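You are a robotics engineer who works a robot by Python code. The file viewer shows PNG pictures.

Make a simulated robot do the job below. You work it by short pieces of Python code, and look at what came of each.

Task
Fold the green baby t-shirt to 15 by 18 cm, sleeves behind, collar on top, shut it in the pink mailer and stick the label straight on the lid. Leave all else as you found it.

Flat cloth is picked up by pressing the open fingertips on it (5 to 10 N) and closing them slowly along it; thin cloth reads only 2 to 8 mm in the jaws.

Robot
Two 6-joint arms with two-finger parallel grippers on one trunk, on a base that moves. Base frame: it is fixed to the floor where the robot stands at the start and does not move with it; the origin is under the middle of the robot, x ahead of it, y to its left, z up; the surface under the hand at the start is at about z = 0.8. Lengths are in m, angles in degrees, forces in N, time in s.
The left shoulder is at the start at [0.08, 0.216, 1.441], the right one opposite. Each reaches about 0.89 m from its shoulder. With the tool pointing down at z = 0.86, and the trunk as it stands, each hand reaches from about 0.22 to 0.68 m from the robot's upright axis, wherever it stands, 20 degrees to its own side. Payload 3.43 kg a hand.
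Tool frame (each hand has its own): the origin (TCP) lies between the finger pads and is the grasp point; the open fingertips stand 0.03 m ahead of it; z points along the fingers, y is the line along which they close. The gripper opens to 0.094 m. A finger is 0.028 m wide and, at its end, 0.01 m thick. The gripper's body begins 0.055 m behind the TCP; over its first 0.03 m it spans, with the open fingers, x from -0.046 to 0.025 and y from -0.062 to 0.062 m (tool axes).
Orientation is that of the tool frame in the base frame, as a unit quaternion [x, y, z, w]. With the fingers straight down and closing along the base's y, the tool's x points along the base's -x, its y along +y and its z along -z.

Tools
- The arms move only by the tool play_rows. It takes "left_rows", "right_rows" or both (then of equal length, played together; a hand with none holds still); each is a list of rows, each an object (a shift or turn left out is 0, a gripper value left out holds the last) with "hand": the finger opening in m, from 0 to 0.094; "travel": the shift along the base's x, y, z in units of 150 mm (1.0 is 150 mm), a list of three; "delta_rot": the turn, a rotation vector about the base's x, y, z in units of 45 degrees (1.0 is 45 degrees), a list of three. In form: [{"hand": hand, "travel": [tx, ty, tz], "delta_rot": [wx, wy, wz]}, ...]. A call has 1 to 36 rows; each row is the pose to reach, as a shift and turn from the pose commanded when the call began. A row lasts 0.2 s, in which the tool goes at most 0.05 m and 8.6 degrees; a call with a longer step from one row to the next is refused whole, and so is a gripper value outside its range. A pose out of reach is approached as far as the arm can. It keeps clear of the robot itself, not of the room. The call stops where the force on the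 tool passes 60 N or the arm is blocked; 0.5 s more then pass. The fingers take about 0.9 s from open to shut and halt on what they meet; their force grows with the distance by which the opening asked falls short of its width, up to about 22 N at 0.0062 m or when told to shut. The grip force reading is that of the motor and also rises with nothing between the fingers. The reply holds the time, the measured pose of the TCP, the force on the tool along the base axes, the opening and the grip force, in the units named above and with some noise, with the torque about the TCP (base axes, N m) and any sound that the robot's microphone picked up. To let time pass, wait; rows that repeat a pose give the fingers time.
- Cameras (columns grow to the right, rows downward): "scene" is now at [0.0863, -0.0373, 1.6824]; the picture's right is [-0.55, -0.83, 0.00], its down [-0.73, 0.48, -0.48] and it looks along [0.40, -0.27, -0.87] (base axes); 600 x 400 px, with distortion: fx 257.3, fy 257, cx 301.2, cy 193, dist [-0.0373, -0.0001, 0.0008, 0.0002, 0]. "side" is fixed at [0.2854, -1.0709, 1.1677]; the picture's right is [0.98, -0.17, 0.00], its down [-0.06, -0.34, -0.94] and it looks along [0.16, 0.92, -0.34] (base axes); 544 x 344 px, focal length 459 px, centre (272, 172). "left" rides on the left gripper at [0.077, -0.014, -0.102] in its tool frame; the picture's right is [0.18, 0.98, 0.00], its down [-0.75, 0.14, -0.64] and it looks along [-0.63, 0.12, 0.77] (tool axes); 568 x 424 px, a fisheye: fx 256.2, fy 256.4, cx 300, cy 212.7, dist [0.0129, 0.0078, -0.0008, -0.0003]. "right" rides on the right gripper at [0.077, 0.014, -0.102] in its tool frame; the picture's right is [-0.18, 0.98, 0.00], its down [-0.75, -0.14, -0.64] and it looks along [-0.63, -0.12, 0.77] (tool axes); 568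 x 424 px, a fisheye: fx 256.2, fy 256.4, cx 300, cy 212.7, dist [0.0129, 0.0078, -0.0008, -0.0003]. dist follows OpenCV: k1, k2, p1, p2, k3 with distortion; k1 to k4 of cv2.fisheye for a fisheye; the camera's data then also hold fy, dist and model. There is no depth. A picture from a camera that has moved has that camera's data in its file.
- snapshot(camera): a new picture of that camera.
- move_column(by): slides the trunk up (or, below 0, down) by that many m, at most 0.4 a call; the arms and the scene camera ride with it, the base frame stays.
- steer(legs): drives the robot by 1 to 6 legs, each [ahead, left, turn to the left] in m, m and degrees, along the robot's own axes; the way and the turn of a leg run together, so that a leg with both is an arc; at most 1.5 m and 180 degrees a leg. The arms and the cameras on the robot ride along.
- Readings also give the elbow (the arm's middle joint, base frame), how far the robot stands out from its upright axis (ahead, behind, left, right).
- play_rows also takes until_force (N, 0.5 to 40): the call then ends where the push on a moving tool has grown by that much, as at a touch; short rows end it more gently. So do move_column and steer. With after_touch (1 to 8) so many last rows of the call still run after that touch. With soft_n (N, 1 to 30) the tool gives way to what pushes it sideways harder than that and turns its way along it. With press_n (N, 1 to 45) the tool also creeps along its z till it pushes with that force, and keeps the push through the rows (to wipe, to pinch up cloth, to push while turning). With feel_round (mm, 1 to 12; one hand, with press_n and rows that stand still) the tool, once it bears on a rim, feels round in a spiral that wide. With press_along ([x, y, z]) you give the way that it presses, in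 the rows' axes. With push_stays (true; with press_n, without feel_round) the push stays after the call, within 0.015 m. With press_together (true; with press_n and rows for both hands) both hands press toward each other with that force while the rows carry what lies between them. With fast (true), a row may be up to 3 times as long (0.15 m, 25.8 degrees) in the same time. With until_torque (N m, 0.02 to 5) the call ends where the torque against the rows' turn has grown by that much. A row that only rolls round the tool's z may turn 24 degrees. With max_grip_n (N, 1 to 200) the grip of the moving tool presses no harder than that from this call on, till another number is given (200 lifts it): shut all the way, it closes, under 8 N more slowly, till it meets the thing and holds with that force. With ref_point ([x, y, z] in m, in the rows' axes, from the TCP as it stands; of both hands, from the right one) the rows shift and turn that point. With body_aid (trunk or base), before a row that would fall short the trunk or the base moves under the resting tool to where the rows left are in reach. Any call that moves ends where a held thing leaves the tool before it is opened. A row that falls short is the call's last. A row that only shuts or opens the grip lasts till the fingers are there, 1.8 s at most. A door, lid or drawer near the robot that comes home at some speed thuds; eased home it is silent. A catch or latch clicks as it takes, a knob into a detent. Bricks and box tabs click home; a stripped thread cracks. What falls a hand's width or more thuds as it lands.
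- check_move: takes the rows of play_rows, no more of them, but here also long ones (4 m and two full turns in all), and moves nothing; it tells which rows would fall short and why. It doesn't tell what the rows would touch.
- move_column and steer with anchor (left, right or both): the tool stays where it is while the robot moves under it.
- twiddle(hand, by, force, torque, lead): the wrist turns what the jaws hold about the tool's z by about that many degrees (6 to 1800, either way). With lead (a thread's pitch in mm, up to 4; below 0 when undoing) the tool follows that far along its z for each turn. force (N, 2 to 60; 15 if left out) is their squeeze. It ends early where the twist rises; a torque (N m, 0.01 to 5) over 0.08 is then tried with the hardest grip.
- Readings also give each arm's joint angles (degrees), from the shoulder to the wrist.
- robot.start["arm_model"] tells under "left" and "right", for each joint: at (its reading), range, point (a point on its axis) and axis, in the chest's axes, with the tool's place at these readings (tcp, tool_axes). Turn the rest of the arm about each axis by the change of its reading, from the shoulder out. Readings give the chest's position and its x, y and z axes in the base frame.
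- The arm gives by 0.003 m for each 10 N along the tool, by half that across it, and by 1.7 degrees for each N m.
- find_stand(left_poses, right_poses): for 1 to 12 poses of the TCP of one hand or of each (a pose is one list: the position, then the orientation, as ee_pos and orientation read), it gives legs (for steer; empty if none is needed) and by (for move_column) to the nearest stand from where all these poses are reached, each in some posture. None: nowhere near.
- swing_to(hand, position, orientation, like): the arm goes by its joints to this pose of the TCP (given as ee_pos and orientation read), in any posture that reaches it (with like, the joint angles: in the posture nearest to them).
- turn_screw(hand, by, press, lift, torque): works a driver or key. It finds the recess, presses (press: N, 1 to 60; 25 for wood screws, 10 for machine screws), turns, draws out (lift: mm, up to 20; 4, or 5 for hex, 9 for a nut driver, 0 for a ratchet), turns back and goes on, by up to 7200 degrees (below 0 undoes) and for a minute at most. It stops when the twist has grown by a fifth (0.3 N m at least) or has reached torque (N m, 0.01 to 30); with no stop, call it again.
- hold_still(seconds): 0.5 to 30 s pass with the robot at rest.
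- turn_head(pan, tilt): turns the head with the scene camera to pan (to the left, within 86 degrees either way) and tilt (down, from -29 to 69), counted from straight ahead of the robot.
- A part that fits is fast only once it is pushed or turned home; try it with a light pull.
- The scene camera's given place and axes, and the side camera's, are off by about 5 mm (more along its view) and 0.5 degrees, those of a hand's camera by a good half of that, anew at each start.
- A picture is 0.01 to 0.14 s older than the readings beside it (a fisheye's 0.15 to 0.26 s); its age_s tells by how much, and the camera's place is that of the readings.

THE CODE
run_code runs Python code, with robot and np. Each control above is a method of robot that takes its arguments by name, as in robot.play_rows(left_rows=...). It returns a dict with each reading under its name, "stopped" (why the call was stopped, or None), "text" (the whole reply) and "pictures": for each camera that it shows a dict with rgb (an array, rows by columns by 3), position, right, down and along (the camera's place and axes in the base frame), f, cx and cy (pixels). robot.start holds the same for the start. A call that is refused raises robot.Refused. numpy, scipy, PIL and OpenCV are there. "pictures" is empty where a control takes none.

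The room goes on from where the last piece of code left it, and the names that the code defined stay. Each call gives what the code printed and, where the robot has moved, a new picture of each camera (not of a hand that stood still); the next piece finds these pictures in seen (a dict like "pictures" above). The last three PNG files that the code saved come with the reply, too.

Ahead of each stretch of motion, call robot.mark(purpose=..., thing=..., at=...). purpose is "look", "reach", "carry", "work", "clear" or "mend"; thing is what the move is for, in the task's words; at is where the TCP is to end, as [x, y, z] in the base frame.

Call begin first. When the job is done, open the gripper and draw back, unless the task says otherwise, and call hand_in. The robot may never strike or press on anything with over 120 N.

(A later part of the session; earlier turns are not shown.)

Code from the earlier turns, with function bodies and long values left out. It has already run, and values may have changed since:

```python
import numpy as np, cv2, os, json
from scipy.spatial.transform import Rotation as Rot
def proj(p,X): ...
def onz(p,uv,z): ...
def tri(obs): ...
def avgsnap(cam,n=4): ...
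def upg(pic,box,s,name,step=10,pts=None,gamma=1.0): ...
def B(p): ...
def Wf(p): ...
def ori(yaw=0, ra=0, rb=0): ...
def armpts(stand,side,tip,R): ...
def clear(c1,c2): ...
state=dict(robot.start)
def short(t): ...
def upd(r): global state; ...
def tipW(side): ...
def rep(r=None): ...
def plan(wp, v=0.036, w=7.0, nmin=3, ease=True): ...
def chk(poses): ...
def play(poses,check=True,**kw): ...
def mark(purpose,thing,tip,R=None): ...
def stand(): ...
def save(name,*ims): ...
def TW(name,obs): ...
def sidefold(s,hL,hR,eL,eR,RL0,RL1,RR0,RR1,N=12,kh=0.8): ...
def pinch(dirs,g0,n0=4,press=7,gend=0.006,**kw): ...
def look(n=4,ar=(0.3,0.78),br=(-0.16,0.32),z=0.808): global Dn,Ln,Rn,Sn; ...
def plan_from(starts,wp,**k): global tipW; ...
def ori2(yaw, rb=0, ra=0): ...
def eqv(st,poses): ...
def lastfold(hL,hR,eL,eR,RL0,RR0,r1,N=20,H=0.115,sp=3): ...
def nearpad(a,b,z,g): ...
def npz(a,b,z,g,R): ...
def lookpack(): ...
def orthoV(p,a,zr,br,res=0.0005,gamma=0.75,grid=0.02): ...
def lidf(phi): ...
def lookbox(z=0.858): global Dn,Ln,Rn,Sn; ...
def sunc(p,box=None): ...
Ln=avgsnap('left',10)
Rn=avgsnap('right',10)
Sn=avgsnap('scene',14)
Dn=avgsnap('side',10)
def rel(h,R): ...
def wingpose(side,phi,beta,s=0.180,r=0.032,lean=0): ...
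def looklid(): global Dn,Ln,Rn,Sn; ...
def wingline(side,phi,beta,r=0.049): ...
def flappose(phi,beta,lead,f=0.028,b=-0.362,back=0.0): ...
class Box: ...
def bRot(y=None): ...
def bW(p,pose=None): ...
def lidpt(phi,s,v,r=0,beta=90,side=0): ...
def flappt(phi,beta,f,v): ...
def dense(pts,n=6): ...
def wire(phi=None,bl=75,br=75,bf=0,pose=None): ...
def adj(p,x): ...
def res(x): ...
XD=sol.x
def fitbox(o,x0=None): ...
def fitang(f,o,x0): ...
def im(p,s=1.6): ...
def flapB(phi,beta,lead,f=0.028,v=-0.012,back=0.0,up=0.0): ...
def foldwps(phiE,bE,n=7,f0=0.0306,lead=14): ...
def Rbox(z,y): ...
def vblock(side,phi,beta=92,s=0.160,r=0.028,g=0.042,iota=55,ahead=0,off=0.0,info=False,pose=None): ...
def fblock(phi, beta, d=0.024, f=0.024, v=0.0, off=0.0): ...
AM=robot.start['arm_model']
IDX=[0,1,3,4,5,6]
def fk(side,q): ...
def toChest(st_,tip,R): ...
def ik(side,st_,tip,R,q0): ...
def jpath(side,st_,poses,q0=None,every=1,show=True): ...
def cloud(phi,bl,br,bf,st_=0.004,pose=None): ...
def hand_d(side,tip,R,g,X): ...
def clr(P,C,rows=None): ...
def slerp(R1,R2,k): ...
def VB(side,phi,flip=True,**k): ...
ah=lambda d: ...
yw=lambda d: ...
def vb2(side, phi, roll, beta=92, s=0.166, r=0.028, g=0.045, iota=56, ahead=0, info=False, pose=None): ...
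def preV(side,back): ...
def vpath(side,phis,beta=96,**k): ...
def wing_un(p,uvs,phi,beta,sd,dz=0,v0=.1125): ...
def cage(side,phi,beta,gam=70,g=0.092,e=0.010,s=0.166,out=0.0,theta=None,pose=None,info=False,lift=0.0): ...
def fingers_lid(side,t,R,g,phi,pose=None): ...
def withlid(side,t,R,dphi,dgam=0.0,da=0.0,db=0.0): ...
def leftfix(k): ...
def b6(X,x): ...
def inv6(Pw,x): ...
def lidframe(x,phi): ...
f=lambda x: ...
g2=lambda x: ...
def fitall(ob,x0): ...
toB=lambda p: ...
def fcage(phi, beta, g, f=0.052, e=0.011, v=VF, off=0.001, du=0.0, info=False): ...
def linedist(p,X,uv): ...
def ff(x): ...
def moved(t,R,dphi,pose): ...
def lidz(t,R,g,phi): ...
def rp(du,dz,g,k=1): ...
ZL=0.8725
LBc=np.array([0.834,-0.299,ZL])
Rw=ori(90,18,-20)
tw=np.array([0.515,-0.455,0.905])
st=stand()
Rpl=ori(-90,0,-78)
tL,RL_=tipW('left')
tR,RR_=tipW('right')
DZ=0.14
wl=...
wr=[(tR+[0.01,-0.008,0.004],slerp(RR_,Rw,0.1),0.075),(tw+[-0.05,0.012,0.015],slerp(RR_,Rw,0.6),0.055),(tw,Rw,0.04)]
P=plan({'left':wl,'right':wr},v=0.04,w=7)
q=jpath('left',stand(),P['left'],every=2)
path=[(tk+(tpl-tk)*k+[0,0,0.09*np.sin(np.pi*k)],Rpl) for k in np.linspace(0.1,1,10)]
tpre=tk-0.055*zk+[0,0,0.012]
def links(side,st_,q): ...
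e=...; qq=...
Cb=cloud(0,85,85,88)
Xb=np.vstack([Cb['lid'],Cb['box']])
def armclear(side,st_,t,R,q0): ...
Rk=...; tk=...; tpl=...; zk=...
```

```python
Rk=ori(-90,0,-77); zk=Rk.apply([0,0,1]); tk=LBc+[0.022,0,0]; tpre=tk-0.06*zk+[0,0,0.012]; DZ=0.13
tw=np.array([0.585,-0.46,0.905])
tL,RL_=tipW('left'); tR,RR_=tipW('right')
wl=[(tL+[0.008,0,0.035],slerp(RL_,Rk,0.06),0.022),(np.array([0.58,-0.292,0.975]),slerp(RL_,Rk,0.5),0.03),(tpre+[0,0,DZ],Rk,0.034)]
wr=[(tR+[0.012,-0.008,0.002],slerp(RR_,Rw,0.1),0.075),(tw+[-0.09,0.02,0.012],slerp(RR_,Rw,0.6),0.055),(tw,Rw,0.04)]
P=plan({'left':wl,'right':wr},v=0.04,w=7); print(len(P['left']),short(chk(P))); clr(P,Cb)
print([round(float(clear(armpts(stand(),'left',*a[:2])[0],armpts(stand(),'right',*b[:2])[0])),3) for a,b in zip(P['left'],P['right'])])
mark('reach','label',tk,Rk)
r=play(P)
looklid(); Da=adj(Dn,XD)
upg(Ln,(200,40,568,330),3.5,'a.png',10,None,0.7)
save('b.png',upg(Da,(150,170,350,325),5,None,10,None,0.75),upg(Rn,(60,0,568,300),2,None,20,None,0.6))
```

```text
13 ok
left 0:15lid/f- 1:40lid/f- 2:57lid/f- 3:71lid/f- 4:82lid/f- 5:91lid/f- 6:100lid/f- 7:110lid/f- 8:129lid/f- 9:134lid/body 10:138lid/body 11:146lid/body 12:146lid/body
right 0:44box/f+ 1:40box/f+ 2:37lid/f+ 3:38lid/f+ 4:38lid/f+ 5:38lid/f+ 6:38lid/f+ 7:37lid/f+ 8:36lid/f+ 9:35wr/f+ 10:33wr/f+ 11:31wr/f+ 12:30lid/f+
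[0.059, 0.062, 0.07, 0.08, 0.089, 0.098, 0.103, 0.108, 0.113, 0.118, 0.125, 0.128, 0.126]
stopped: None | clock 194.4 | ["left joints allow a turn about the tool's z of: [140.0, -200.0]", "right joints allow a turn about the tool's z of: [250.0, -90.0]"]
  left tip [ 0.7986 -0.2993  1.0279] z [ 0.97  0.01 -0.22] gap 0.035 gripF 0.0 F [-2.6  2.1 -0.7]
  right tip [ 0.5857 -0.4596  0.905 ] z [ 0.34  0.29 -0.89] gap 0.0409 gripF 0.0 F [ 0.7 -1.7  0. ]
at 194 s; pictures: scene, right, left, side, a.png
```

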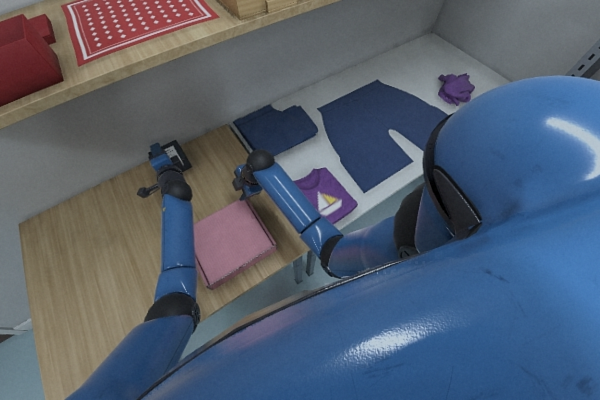

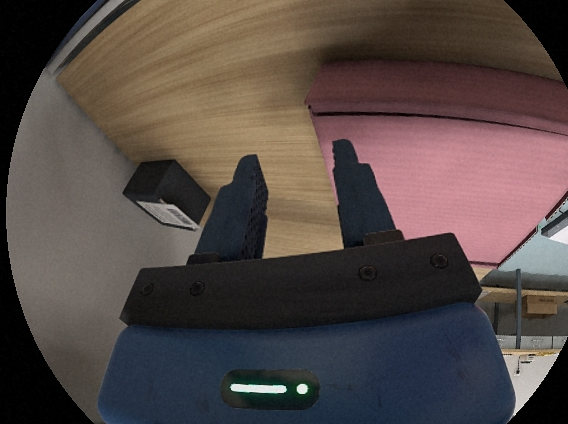

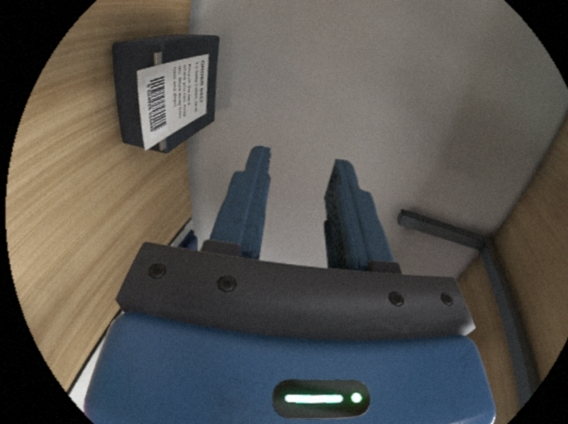

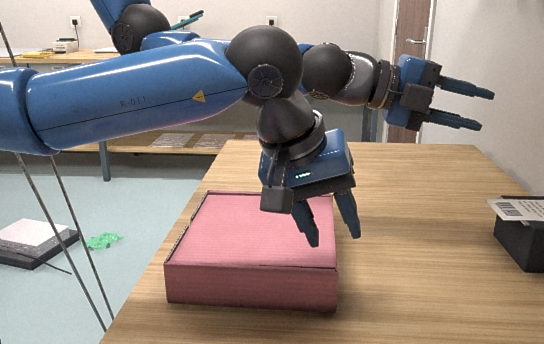

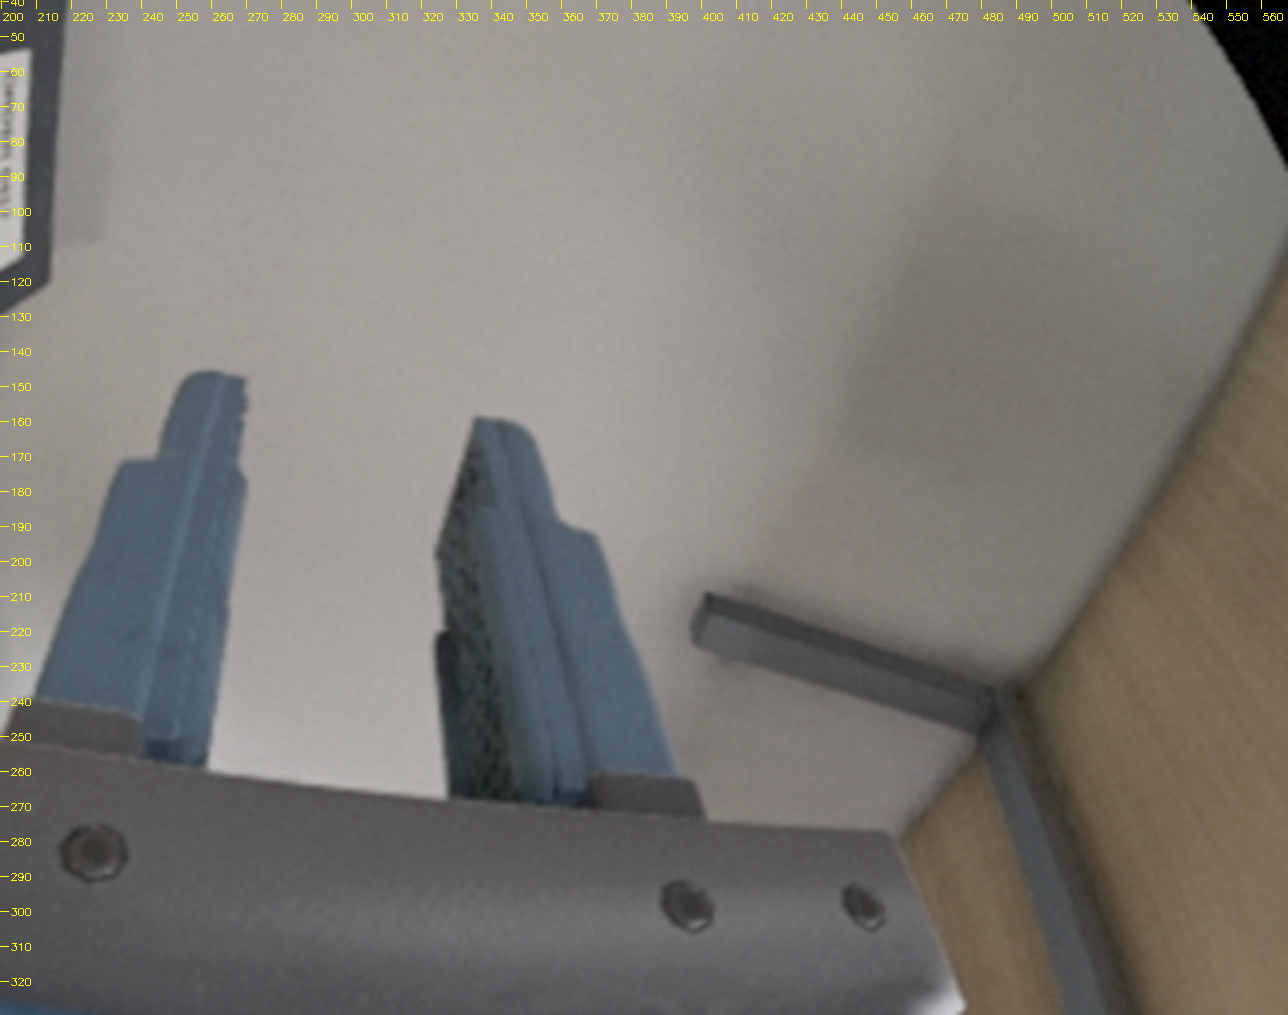

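```python
L1=avgsnap('left',10); R1p=avgsnap('right',8); print(stand())
r=upd(robot.move_column(by=-(stand()[3]-1.31),anchor='right')); rep(r); print(stand())
L2=avgsnap('left',10); D2=adj(avgsnap('side',8),XD)
save('a.png',upg(L1,(105,25,230,160),7,None,5,None,0.7),upg(L2,(200,20,345,200),6,None,5,None,0.7))
upg(D2,(400,150,544,280),8,'b.png',5,None,0.7);
```

```text
(np.float64(0.01674070253936104), np.float64(-0.3479407979505833), -0.8000000000000007, 1.4392)
stopped: None | clock 196.8 | []
  left tip [ 0.7986 -0.2991  0.8985] z [ 0.97  0.01 -0.23] gap 0.035 gripF 0.1 F [-1.9  2.4  1.9]
  right tip [ 0.5853 -0.4599  0.9055] z [ 0.34  0.29 -0.9 ] gap 0.0409 gripF 0.1 F [ 0.7 -2.  -0.1]
(np.float64(0.01674070253936104), np.float64(-0.3479407979505833), -0.8000000000000007, 1.31)
at 197 s; pictures: scene, left, side, a.png, b.png
```

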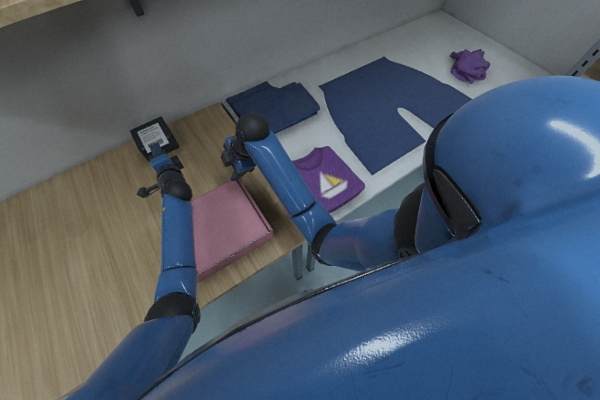

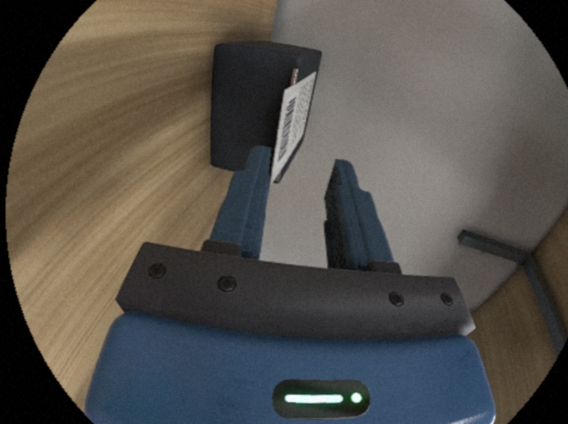

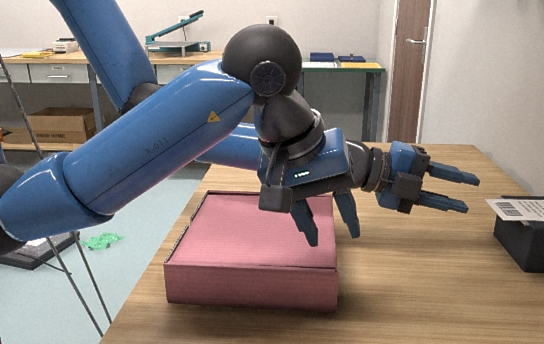

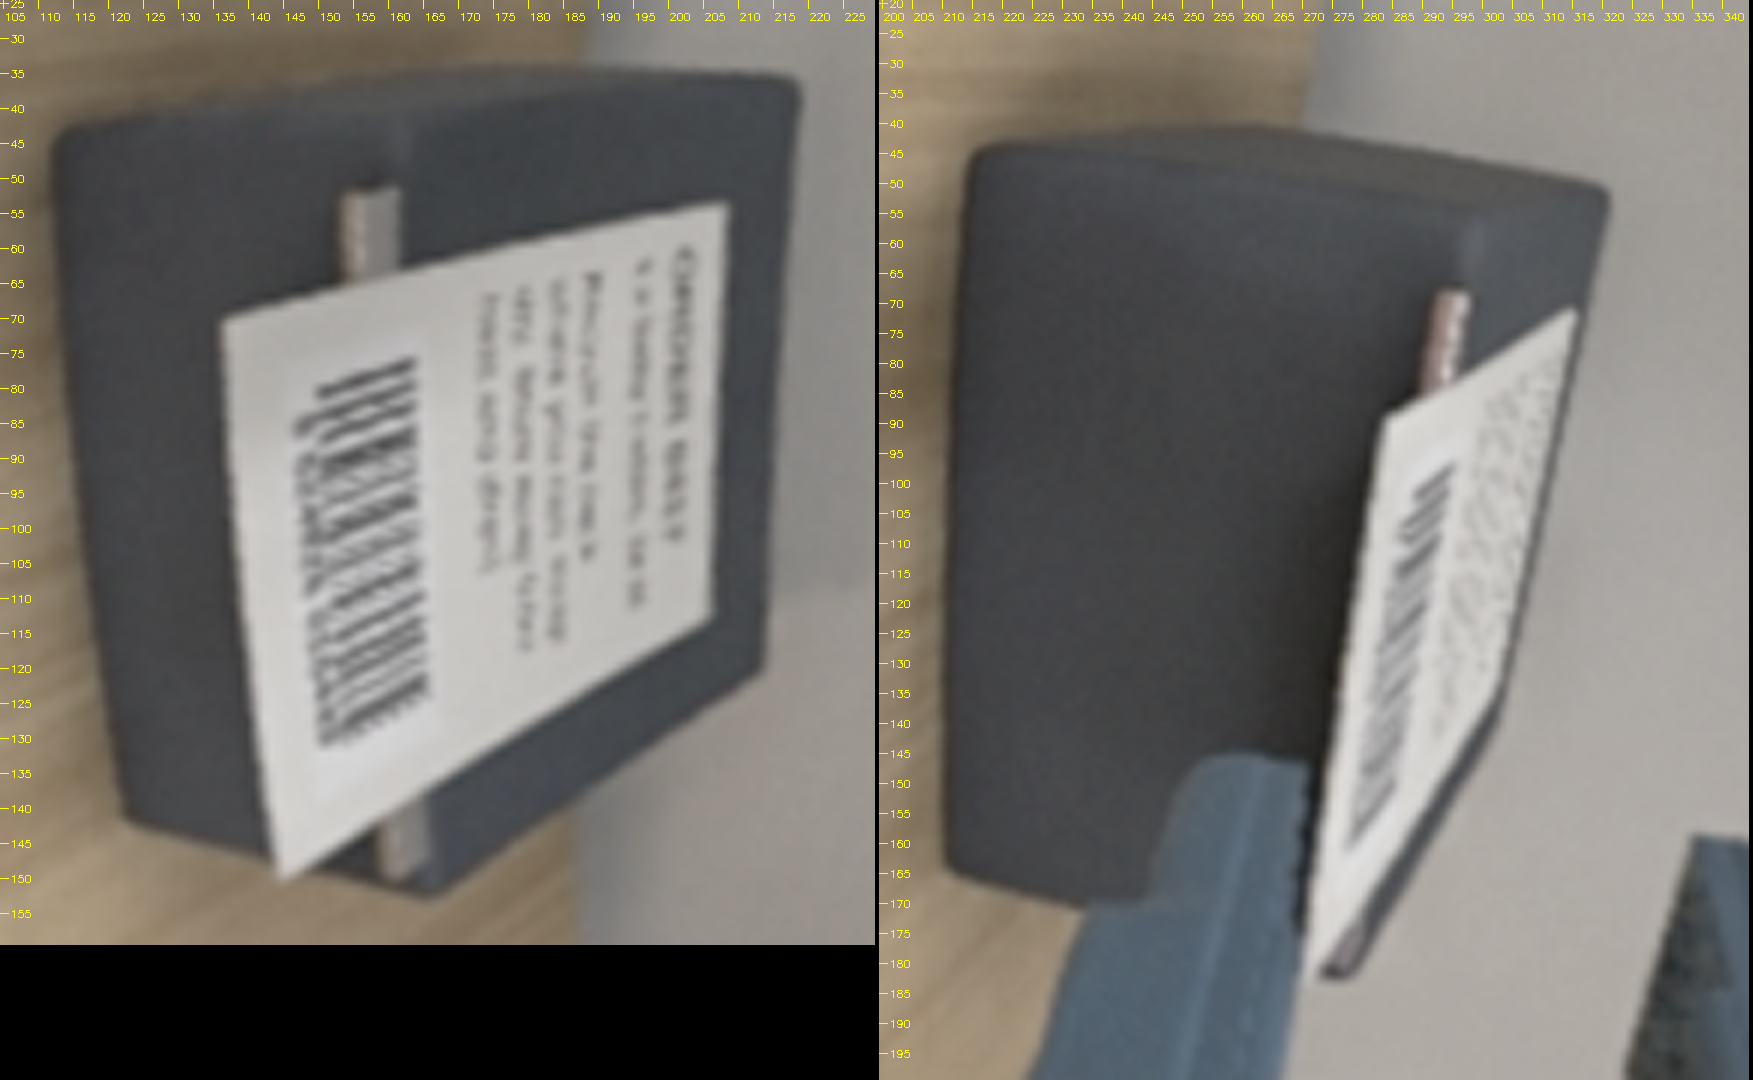

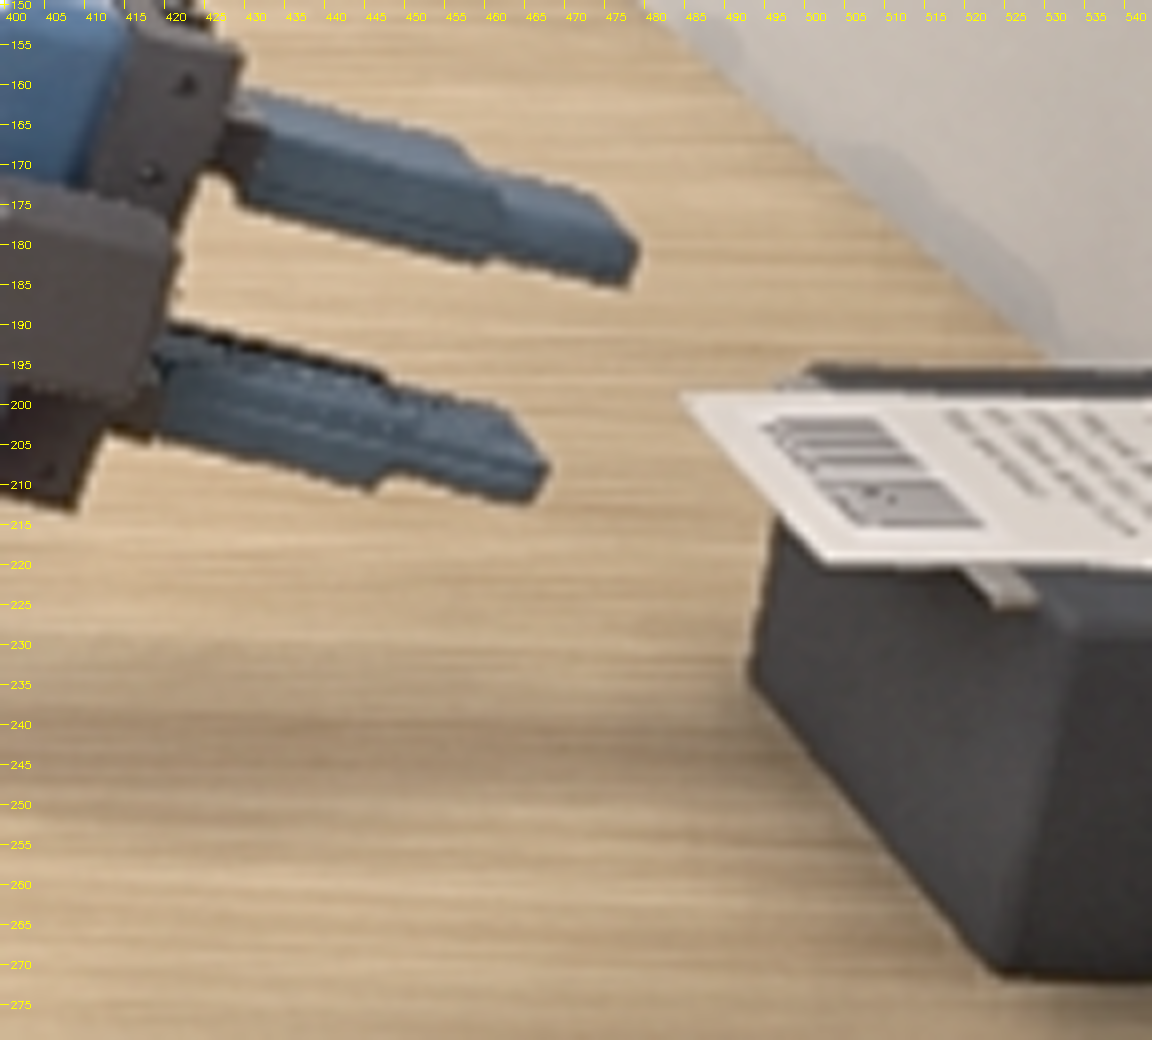

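```python
FLc=TW('FL',[(L1,(136,70)),(L2,(283.7,89)),(D2,(483.8,198.5))]); FRc=TW('FR',[(L1,(144.3,150.5)),(L2,(270.5,184)),(D2,(502.3,220.2))])
TW('FL l',[(L1,(136,70)),(L2,(283.7,89))]); TW('FR l',[(L1,(144.3,150.5)),(L2,(270.5,184))])
BLc=TW('BL',[(L1,(208.7,53.3)),(L2,(315.8,70.3))]); BRc=TW('BR',[(L1,(206.3,112.8)),(L2,(302.5,131.5))])
TW('bar L',[(L1,(154.5,52)),(L2,(295,68))]); TW('bar R',[(L1,(160,150.3)),(L2,(275,181)),(D2,(523.3,224.5))])
t,R=tipW('left'); g=state['left_finger_gap']
print('tips in left cam',proj(L2,B(np.array([t+R.apply([0.0115,sn*g/2,0]) for sn in (-1,1)]))),'seen (271,146) (335,158.5)')
print('tips in side cam',proj(D2,B(np.array([t+R.apply([-0.0115,sn*g/2,0]) for sn in (-1,1)]))),'seen (468,207.5) (478,185.5)')
```

```text
FL [ 0.8351 -0.2605  0.8712] [array([2.5, 0.3]), array([-1. , -0.7]), array([-1.1,  0.4])]
FR [ 0.8354 -0.3389  0.8715] [array([1.8, 0.2]), array([-1.7, -0.4]), array([-0.7, -0.2])]
FL l [ 0.8298 -0.2594  0.8733] [array([-0.1,  0.3]), array([ 0.1, -0.4])]
FR l [ 0.8305 -0.3356  0.8742] [array([ 0. , -0.2]), array([-0. ,  0.2])]
BL [ 0.9475 -0.2578  0.8743] [array([-0. ,  0.1]), array([ 0. , -0.2])]
BR [ 0.951  -0.3345  0.8734] [array([ 0.2, -1.2]), array([-0.3,  1.3])]
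bar L [ 0.8542 -0.2474  0.8727] [array([-0.1,  0.4]), array([ 0.1, -0.5])]
bar R [ 0.8601 -0.3508  0.8703] [array([1.5, 0.2]), array([-0.4, -0.5]), array([-0.9,  0.4])]
tips in left cam [[272.7267 149.8184]
 [332.2729 159.7788]] seen (271,146) (335,158.5)
tips in side cam [[467.7343 205.0853]
 [476.3709 184.3681]] seen (468,207.5) (478,185.5)
at 197 s; pictures: none, as the robot has not moved
```

```python
looklid()
from PIL import Image
for nm,p in (('l.png',Ln),('s.png',Sn),('d.png',Dn)):
    im=Image.fromarray(np.clip(p['rgb'],0,255).astype(np.uint8))
    im=im.resize((im.width*2,im.height*2),Image.LANCZOS); im.save(nm)
print(tipW('left')); print(tipW('right')); print(stand())
```

```text
(array([ 0.7986, -0.2991,  0.8985]), Rotation.from_matrix(array([[-0.0049,  0.2257,  0.9742],
                            [ 1.    , -0.0014,  0.0054],
                            [ 0.0025,  0.9742, -0.2257]])))
(array([ 0.5853, -0.4599,  0.9055]), Rotation.from_matrix(array([[-0.0006, -0.9397,  0.3419],
                            [-0.9524,  0.1047,  0.2863],
                            [-0.3048, -0.3255, -0.8951]])))
(np.float64(0.01674070253936104), np.float64(-0.3479407979505833), -0.8000000000000007, 1.31)
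at 197 s; pictures: l.png, s.png, d.png
```

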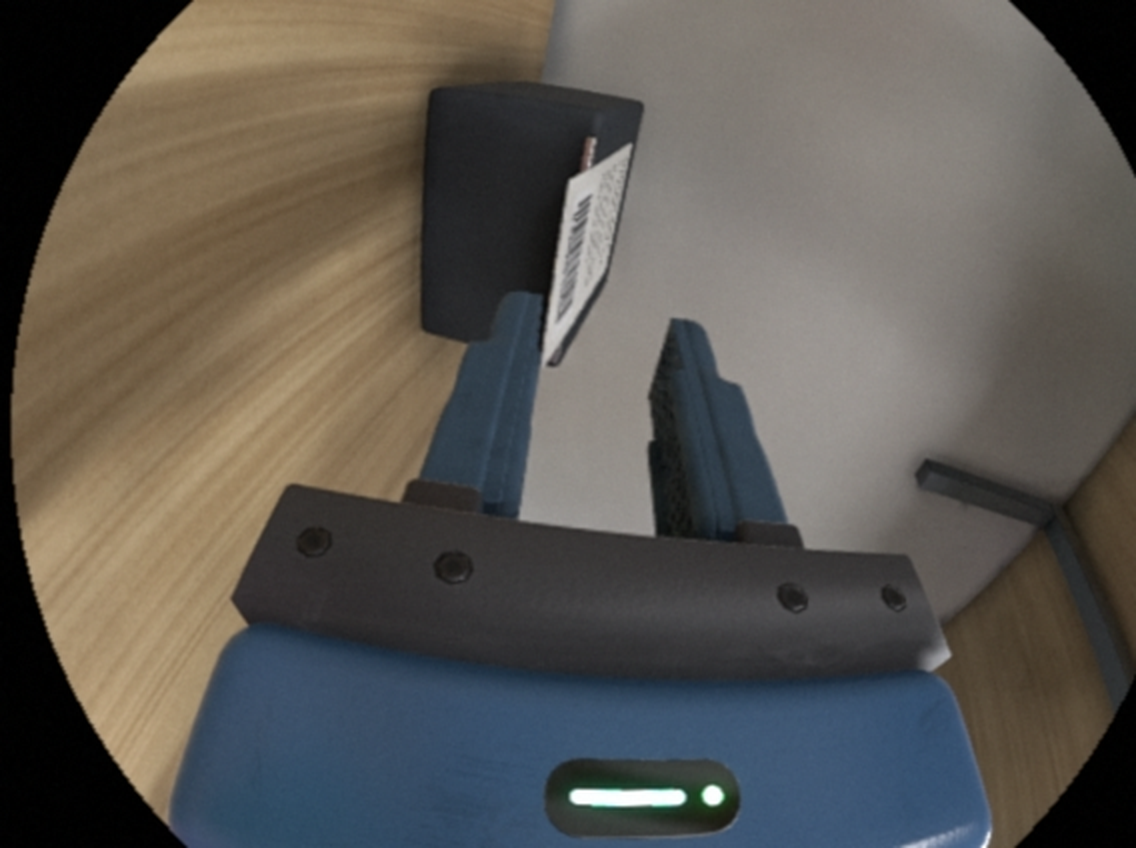

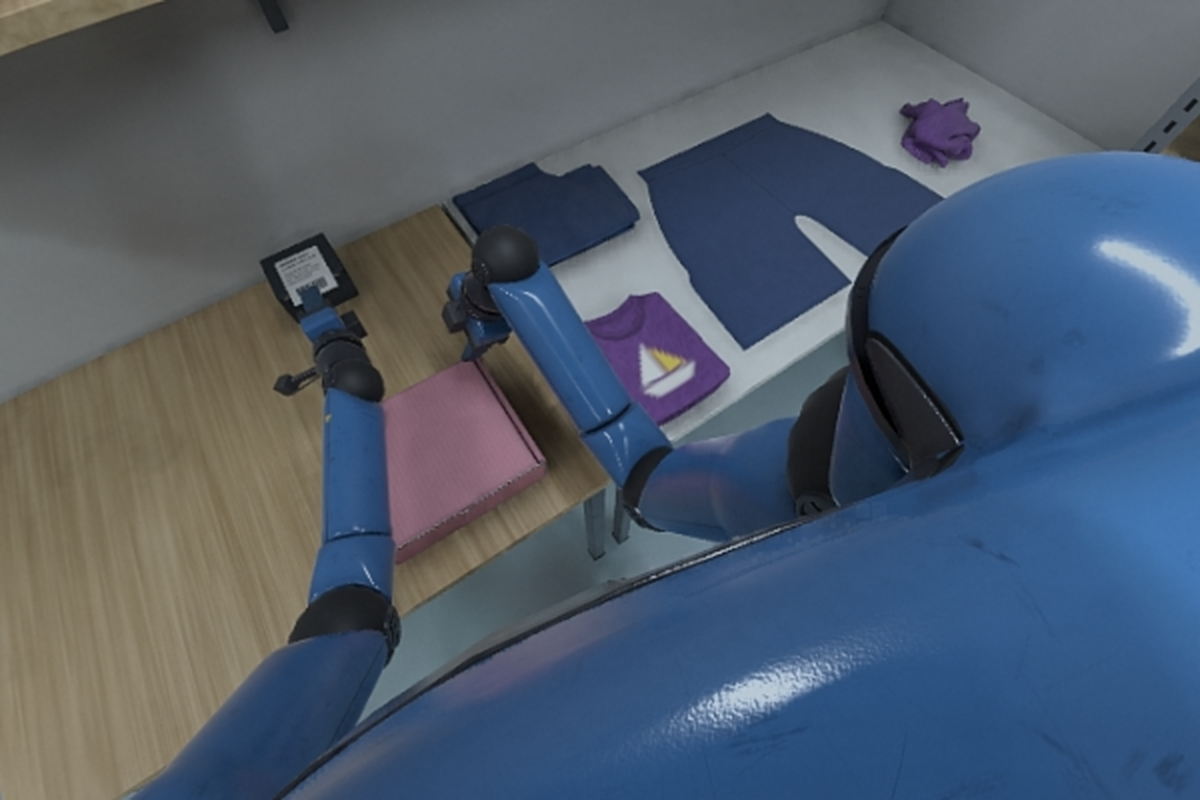

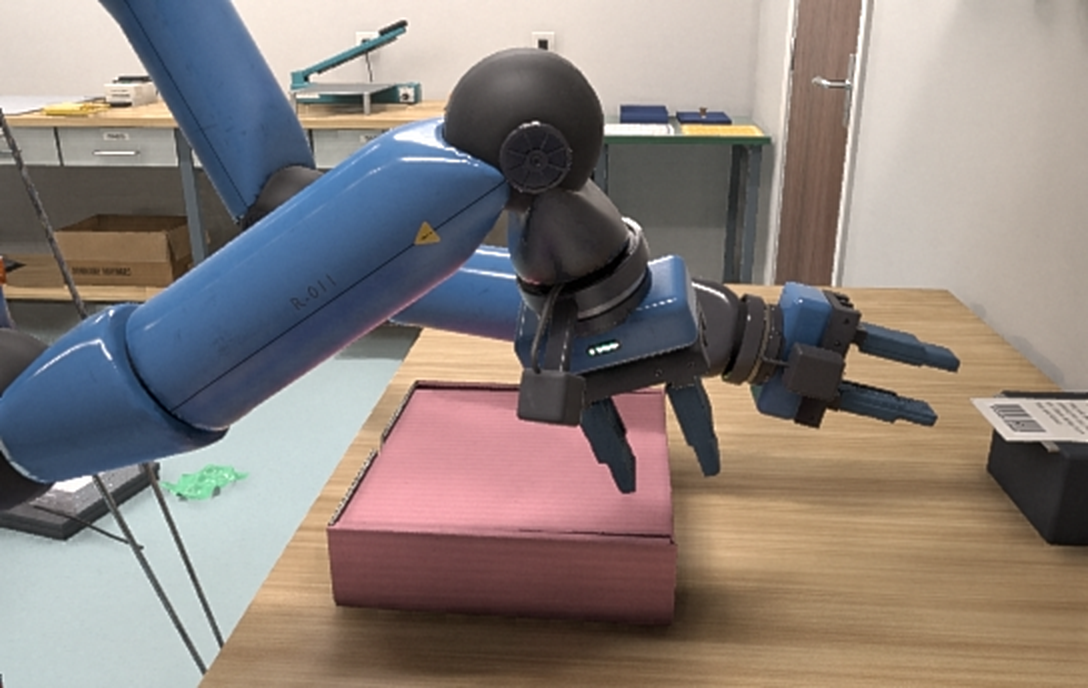

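```python
Rk=ori(-90,0,-77)
t1=np.array([0.817,-0.2988,0.880]); t2=np.array([0.849,-0.2985,0.8742])
P=plan({'left':[(t1,Rk,0.035),(t2,Rk,0.035)]},v=0.016)
print(len(P['left'])); print(chk(P))
mark('reach','label',t2,Rk)
r=play(P); rep(r)
looklid()
for nm,p in (('l.png',Ln),('d.png',Dn)):
    im=Image.fromarray(np.clip(p['rgb'],0,255).astype(np.uint8))
    if nm=='l.png': im=im.crop((170,40,420,290)).resize((1000,1000),Image.LANCZOS)
    else: im=im.crop((380,130,544,290)).resize((984,960),Image.LANCZOS)
    im.save(nm)
print(tipW('left'))
```

```text
5
every row is in reach
stopped: None | clock 198.4 | ["left joints allow a turn about the tool's z of: [180.0, -160.0]"]
  left tip [ 0.8486 -0.2986  0.8746] z [ 0.97 -0.   -0.23] gap 0.035 gripF 0.0 F [-3.2  2.   0.8]
  right tip [ 0.5851 -0.4598  0.9053] z [ 0.34  0.29 -0.89] gap 0.0409 gripF 0.0 F [ 0.6 -2.   0. ]
stopped: None | clock 198.4 | ["left joints allow a turn about the tool's z of: [180.0, -160.0]"]
  left tip [ 0.8486 -0.2986  0.8746] z [ 0.97 -0.   -0.23] gap 0.035 gripF 0.0 F [-3.2  2.   0.8]
  right tip [ 0.5851 -0.4598  0.9053] z [ 0.34  0.29 -0.89] gap 0.0409 gripF 0.0 F [ 0.6 -2.   0. ]
(array([ 0.8486, -0.2986,  0.8746]), Rotation.from_matrix(array([[ 0.0044,  0.227 ,  0.9739],
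                            [ 1.    , -0.0052, -0.0033],
                            [ 0.0043,  0.9739, -0.227 ]])))
at 198 s; pictures: scene, left, side, l.png, d.png
```

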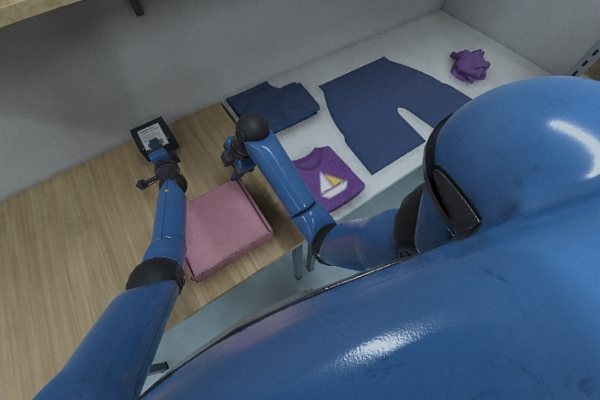

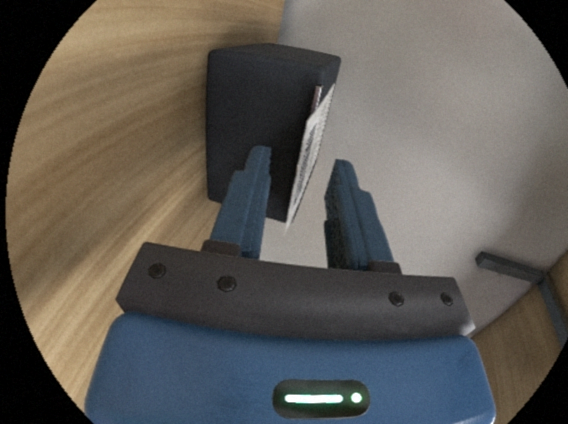

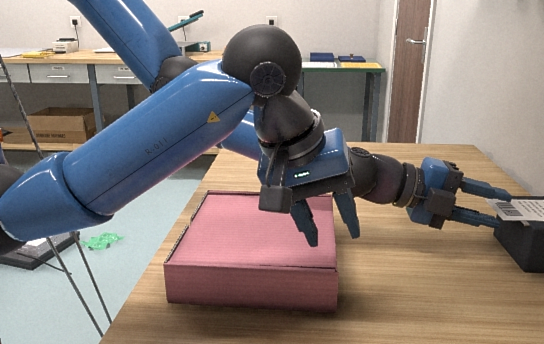

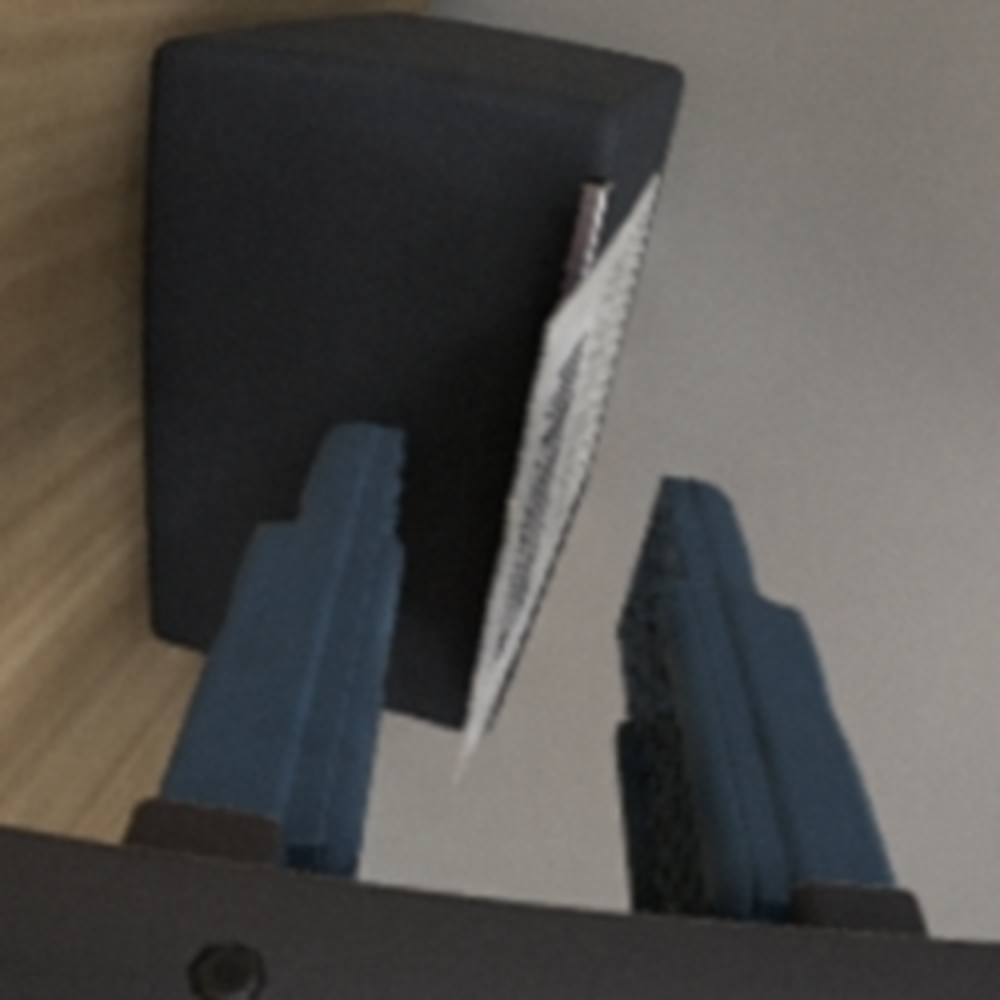

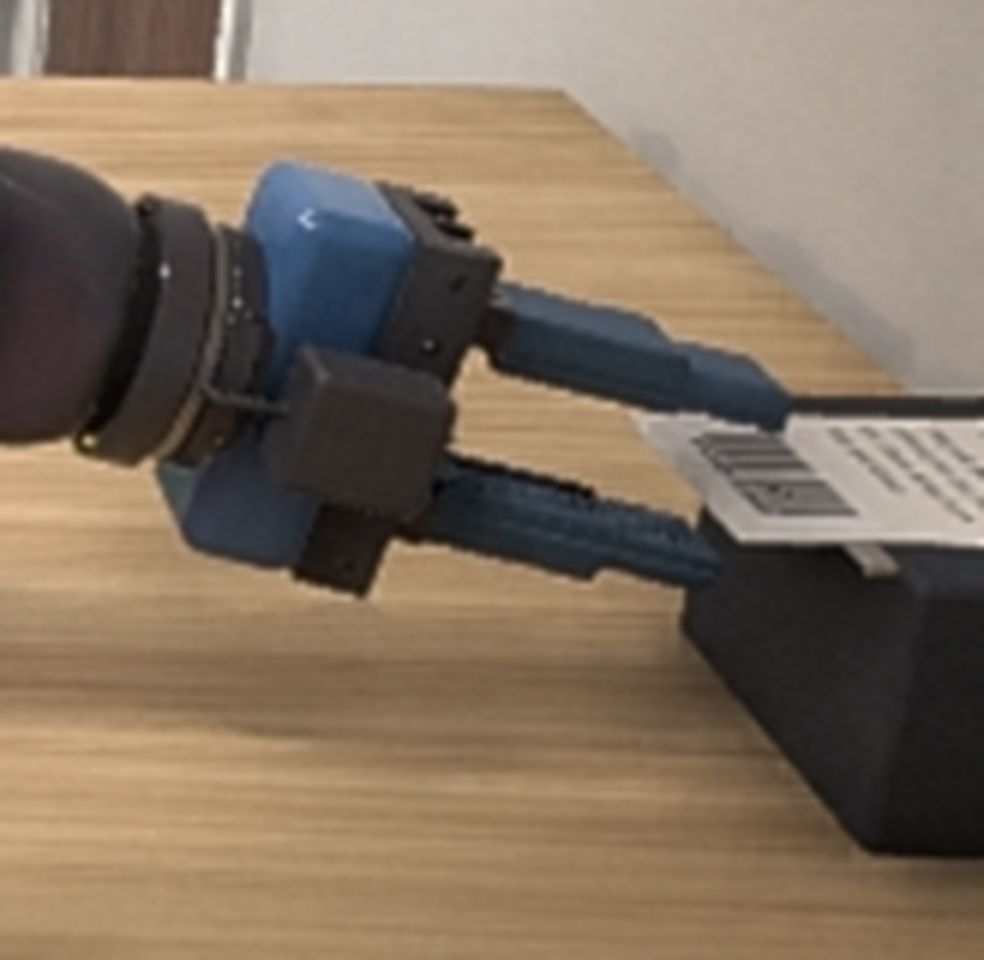

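```python
Dc=adj(Dn,XD)
def cu(u,v,x0,y0,s): return (x0+u/s-0.5,y0+v/s-0.5)
TW('FL',[(Ln,cu(548,322,170,40,4)),(Dc,cu(633,414,380,130,6))])
TW('FR',[(Ln,cu(457,778,170,40,4)),(Dc,cu(733,541,380,130,6))])
t,R=tipW('left')
Rm=R.as_matrix()
for nm,dx,dy in (('upper near inner',-0.014,0.0175),('upper far inner',0.014,0.0175),('lower near inner',-0.014,-0.0175),('lower far inner',0.014,-0.0175)):
    X=t+Rm[:,0]*dx+Rm[:,1]*dy
    u=np.array(proj(Dc,B(X))).ravel(); u2=np.array(proj(Ln,B(X))).ravel()
    print(nm,X.round(4),((u+0.5-[380,130])*6).round(),((u2+0.5-[170,40])*4).round())
for z in (0.869,0.871,0.873):
    print(z,'bar near',Wf(onz(Dc,cu(868,575,380,130,6),z)).round(4),'lab FR',Wf(onz(Dc,cu(733,541,380,130,6),z)).round(4),'FL',Wf(onz(Dc,cu(633,414,380,130,6),z)).round(4))
Lpre=Ln; Dpre=Dn; Spre=Sn
```

```text
FL [ 0.8377 -0.2625  0.8736] [array([-1.4,  0.2]), array([ 0.1, -0.4])]
FR [ 0.8353 -0.3399  0.8738] [array([-1.7,  0.3]), array([ 0.3, -0.7])]
upper near inner [ 0.8525 -0.3127  0.8916] [776. 426.] [609. 621.]
upper far inner [ 0.8526 -0.2847  0.8917] [734. 383.] [654. 467.]
lower near inner [ 0.8446 -0.3126  0.8575] [721. 548.] [391. 587.]
lower far inner [ 0.8447 -0.2846  0.8576] [681. 501.] [414. 426.]
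0.869 bar near [ 0.8634 -0.3491  0.869 ] lab FR [ 0.8384 -0.3323  0.869 ] FL [ 0.8413 -0.2534  0.869 ]
0.871 bar near [ 0.8613 -0.3532  0.871 ] lab FR [ 0.8365 -0.3365  0.871 ] FL [ 0.8394 -0.2582  0.871 ]
0.873 bar near [ 0.8593 -0.3574  0.873 ] lab FR [ 0.8346 -0.3408  0.873 ] FL [ 0.8375 -0.2629  0.873 ]
at 198 s; pictures: none, as the robot has not moved
```

```python
t3=np.array([0.8535,-0.3000,0.8732])
P={'left':[(t3,Rk,0.030),(t3,Rk,0.0)]}
mark('reach','label',t3,Rk)
r=play(P,max_grip_n=200); 
looklid()
def two():
    for nm,p in (('l.png',Ln),('d.png',Dn)):
        im=Image.fromarray(np.clip(p['rgb'],0,255).astype(np.uint8))
        if nm=='l.png': im=im.crop((170,40,420,290)).resize((1000,1000),Image.LANCZOS)
        else: im=im.crop((380,130,544,290)).resize((984,960),Image.LANCZOS)
        im.save(nm)
two()
print(r['text'])
```

```text
stopped: None | clock 199.7 | ["left joints allow a turn about the tool's z of: [190.0, -160.0]"]
  left tip [ 0.8541 -0.2996  0.8792] z [ 0.98  0.   -0.21] gap 0.0003 gripF 22.0 F [-2.7  2.9  7.6]
  right tip [ 0.5845 -0.4599  0.9055] z [ 0.34  0.29 -0.89] gap 0.0409 gripF 0.0 F [ 0.5 -2.   0.4]
clock: 199.7
left_ee_pos: [0.7217, -0.4992, 0.8855]
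left_orientation: [0.614, 0.477, 0.384, 0.498]
left_contact_force: [-1.9, 3.5, 7.6]
left_ft_torque: [-0.1, -0.55, -0.39]
left_finger_gap: 0.0003
left_gripper_force: 22.0
left_joint angles: [-17.0, 38.7, 0.0, 35.4, -100.3, -17.6, 14.9]
left_elbow: [0.278, -0.291, 1.051]
right_ee_pos: [0.4365, -0.5989, 0.9323]
right_orientation: [-0.573, 0.787, -0.043, 0.226]
right_contact_force: [0.0, -2.1, 0.4]
right_ft_torque: [0.1, 0.14, 0.33]
right_finger_gap: 0.0409
right_gripper_force: 0.0
right_joint angles: [-5.8, 14.4, 0.0, 109.5, 15.0, -101.2, -75.6]
right_elbow: [0.074, -0.592, 0.969]
left joints allow a turn about the tool's z of: [190.0, -160.0]
trunk travel left (down, up): [-0.642, 0.198]
robot x, y, heading: [-0.0721, -0.3407, -15.5]
stands out: [0.84, 0.41, 0.37, 0.37]
chest position: [-0.0722, -0.3424, 1.3102]
chest axes: [[0.9651, -0.262, 0.0006], [0.262, 0.9651, 0.0001], [-0.0006, 0.0, 1.0]]
head pan, tilt: [-33.5, 61.0]
at 200 s; pictures: scene, left, side, l.png, d.png
```

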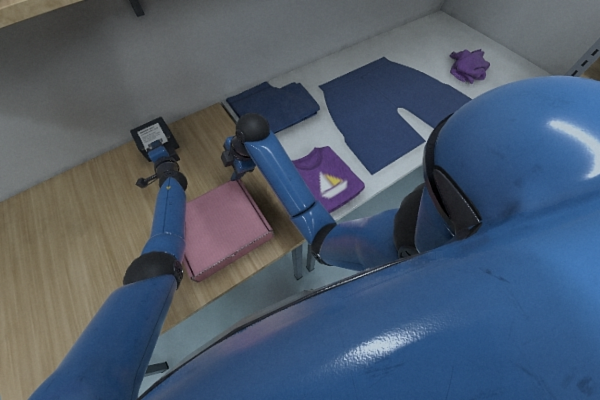

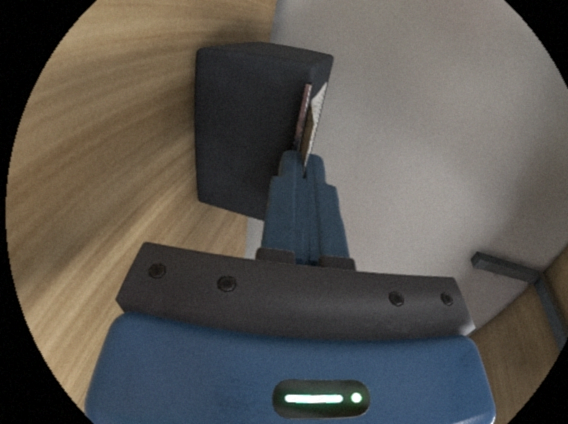

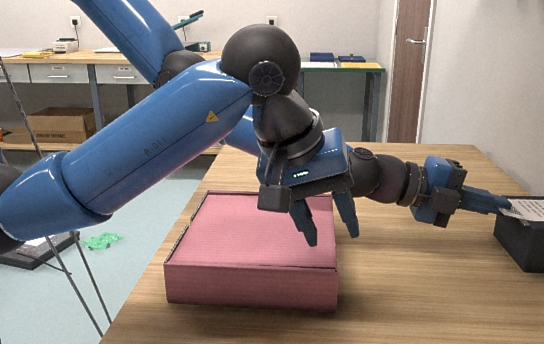

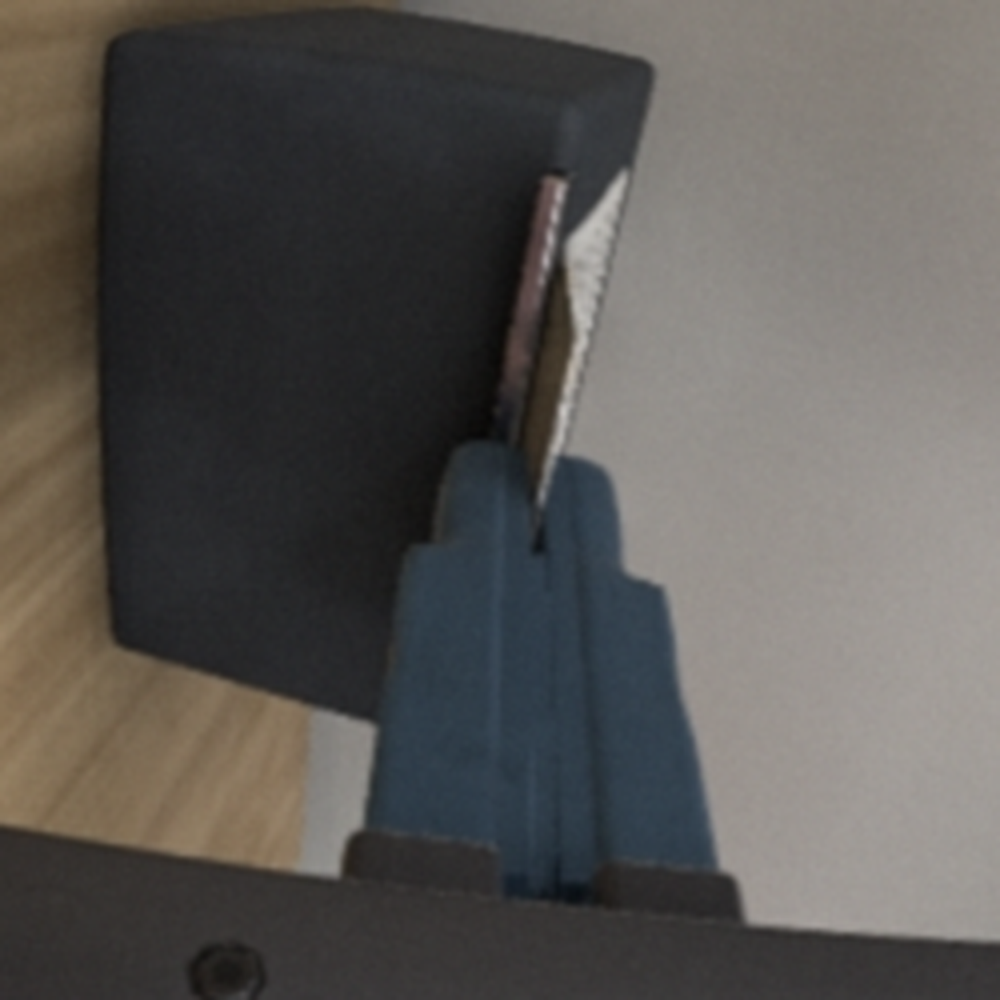

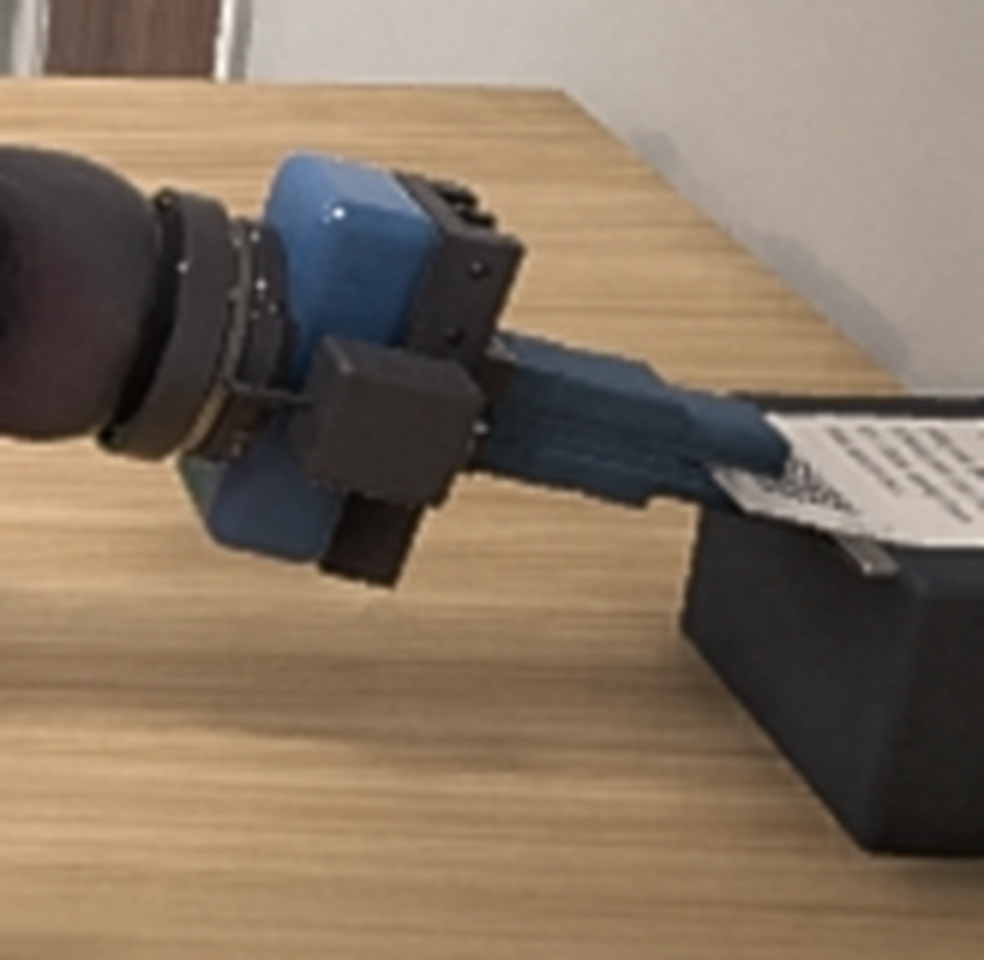

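```python
t0,R0=tipW('left')
# rows count from the commanded pose (6 mm under the measured one)
t4=t0+np.array([0.0,0,0.045])
P=plan({'left':[(t4,R0,0.0)]},v=0.005,ease=False)
print(len(P['left']),chk(P))
mark('carry','label',t4,Rk)
r=play(P,until_force=16)
looklid(); two()
```

```text
10 every row is in reach
stopped: None | clock 202.7 | ["left joints allow a turn about the tool's z of: [150.0, -190.0]"]
  left tip [ 0.8528 -0.2993  0.9183] z [ 0.97  0.   -0.22] gap 0.0003 gripF 21.4 F [-1.   1.5 -0.9]
  right tip [ 0.5852 -0.4599  0.9052] z [ 0.34  0.29 -0.89] gap 0.0409 gripF 0.1 F [ 0.3 -1.8  0.4]
at 203 s; pictures: scene, left, side, l.png, d.png
```

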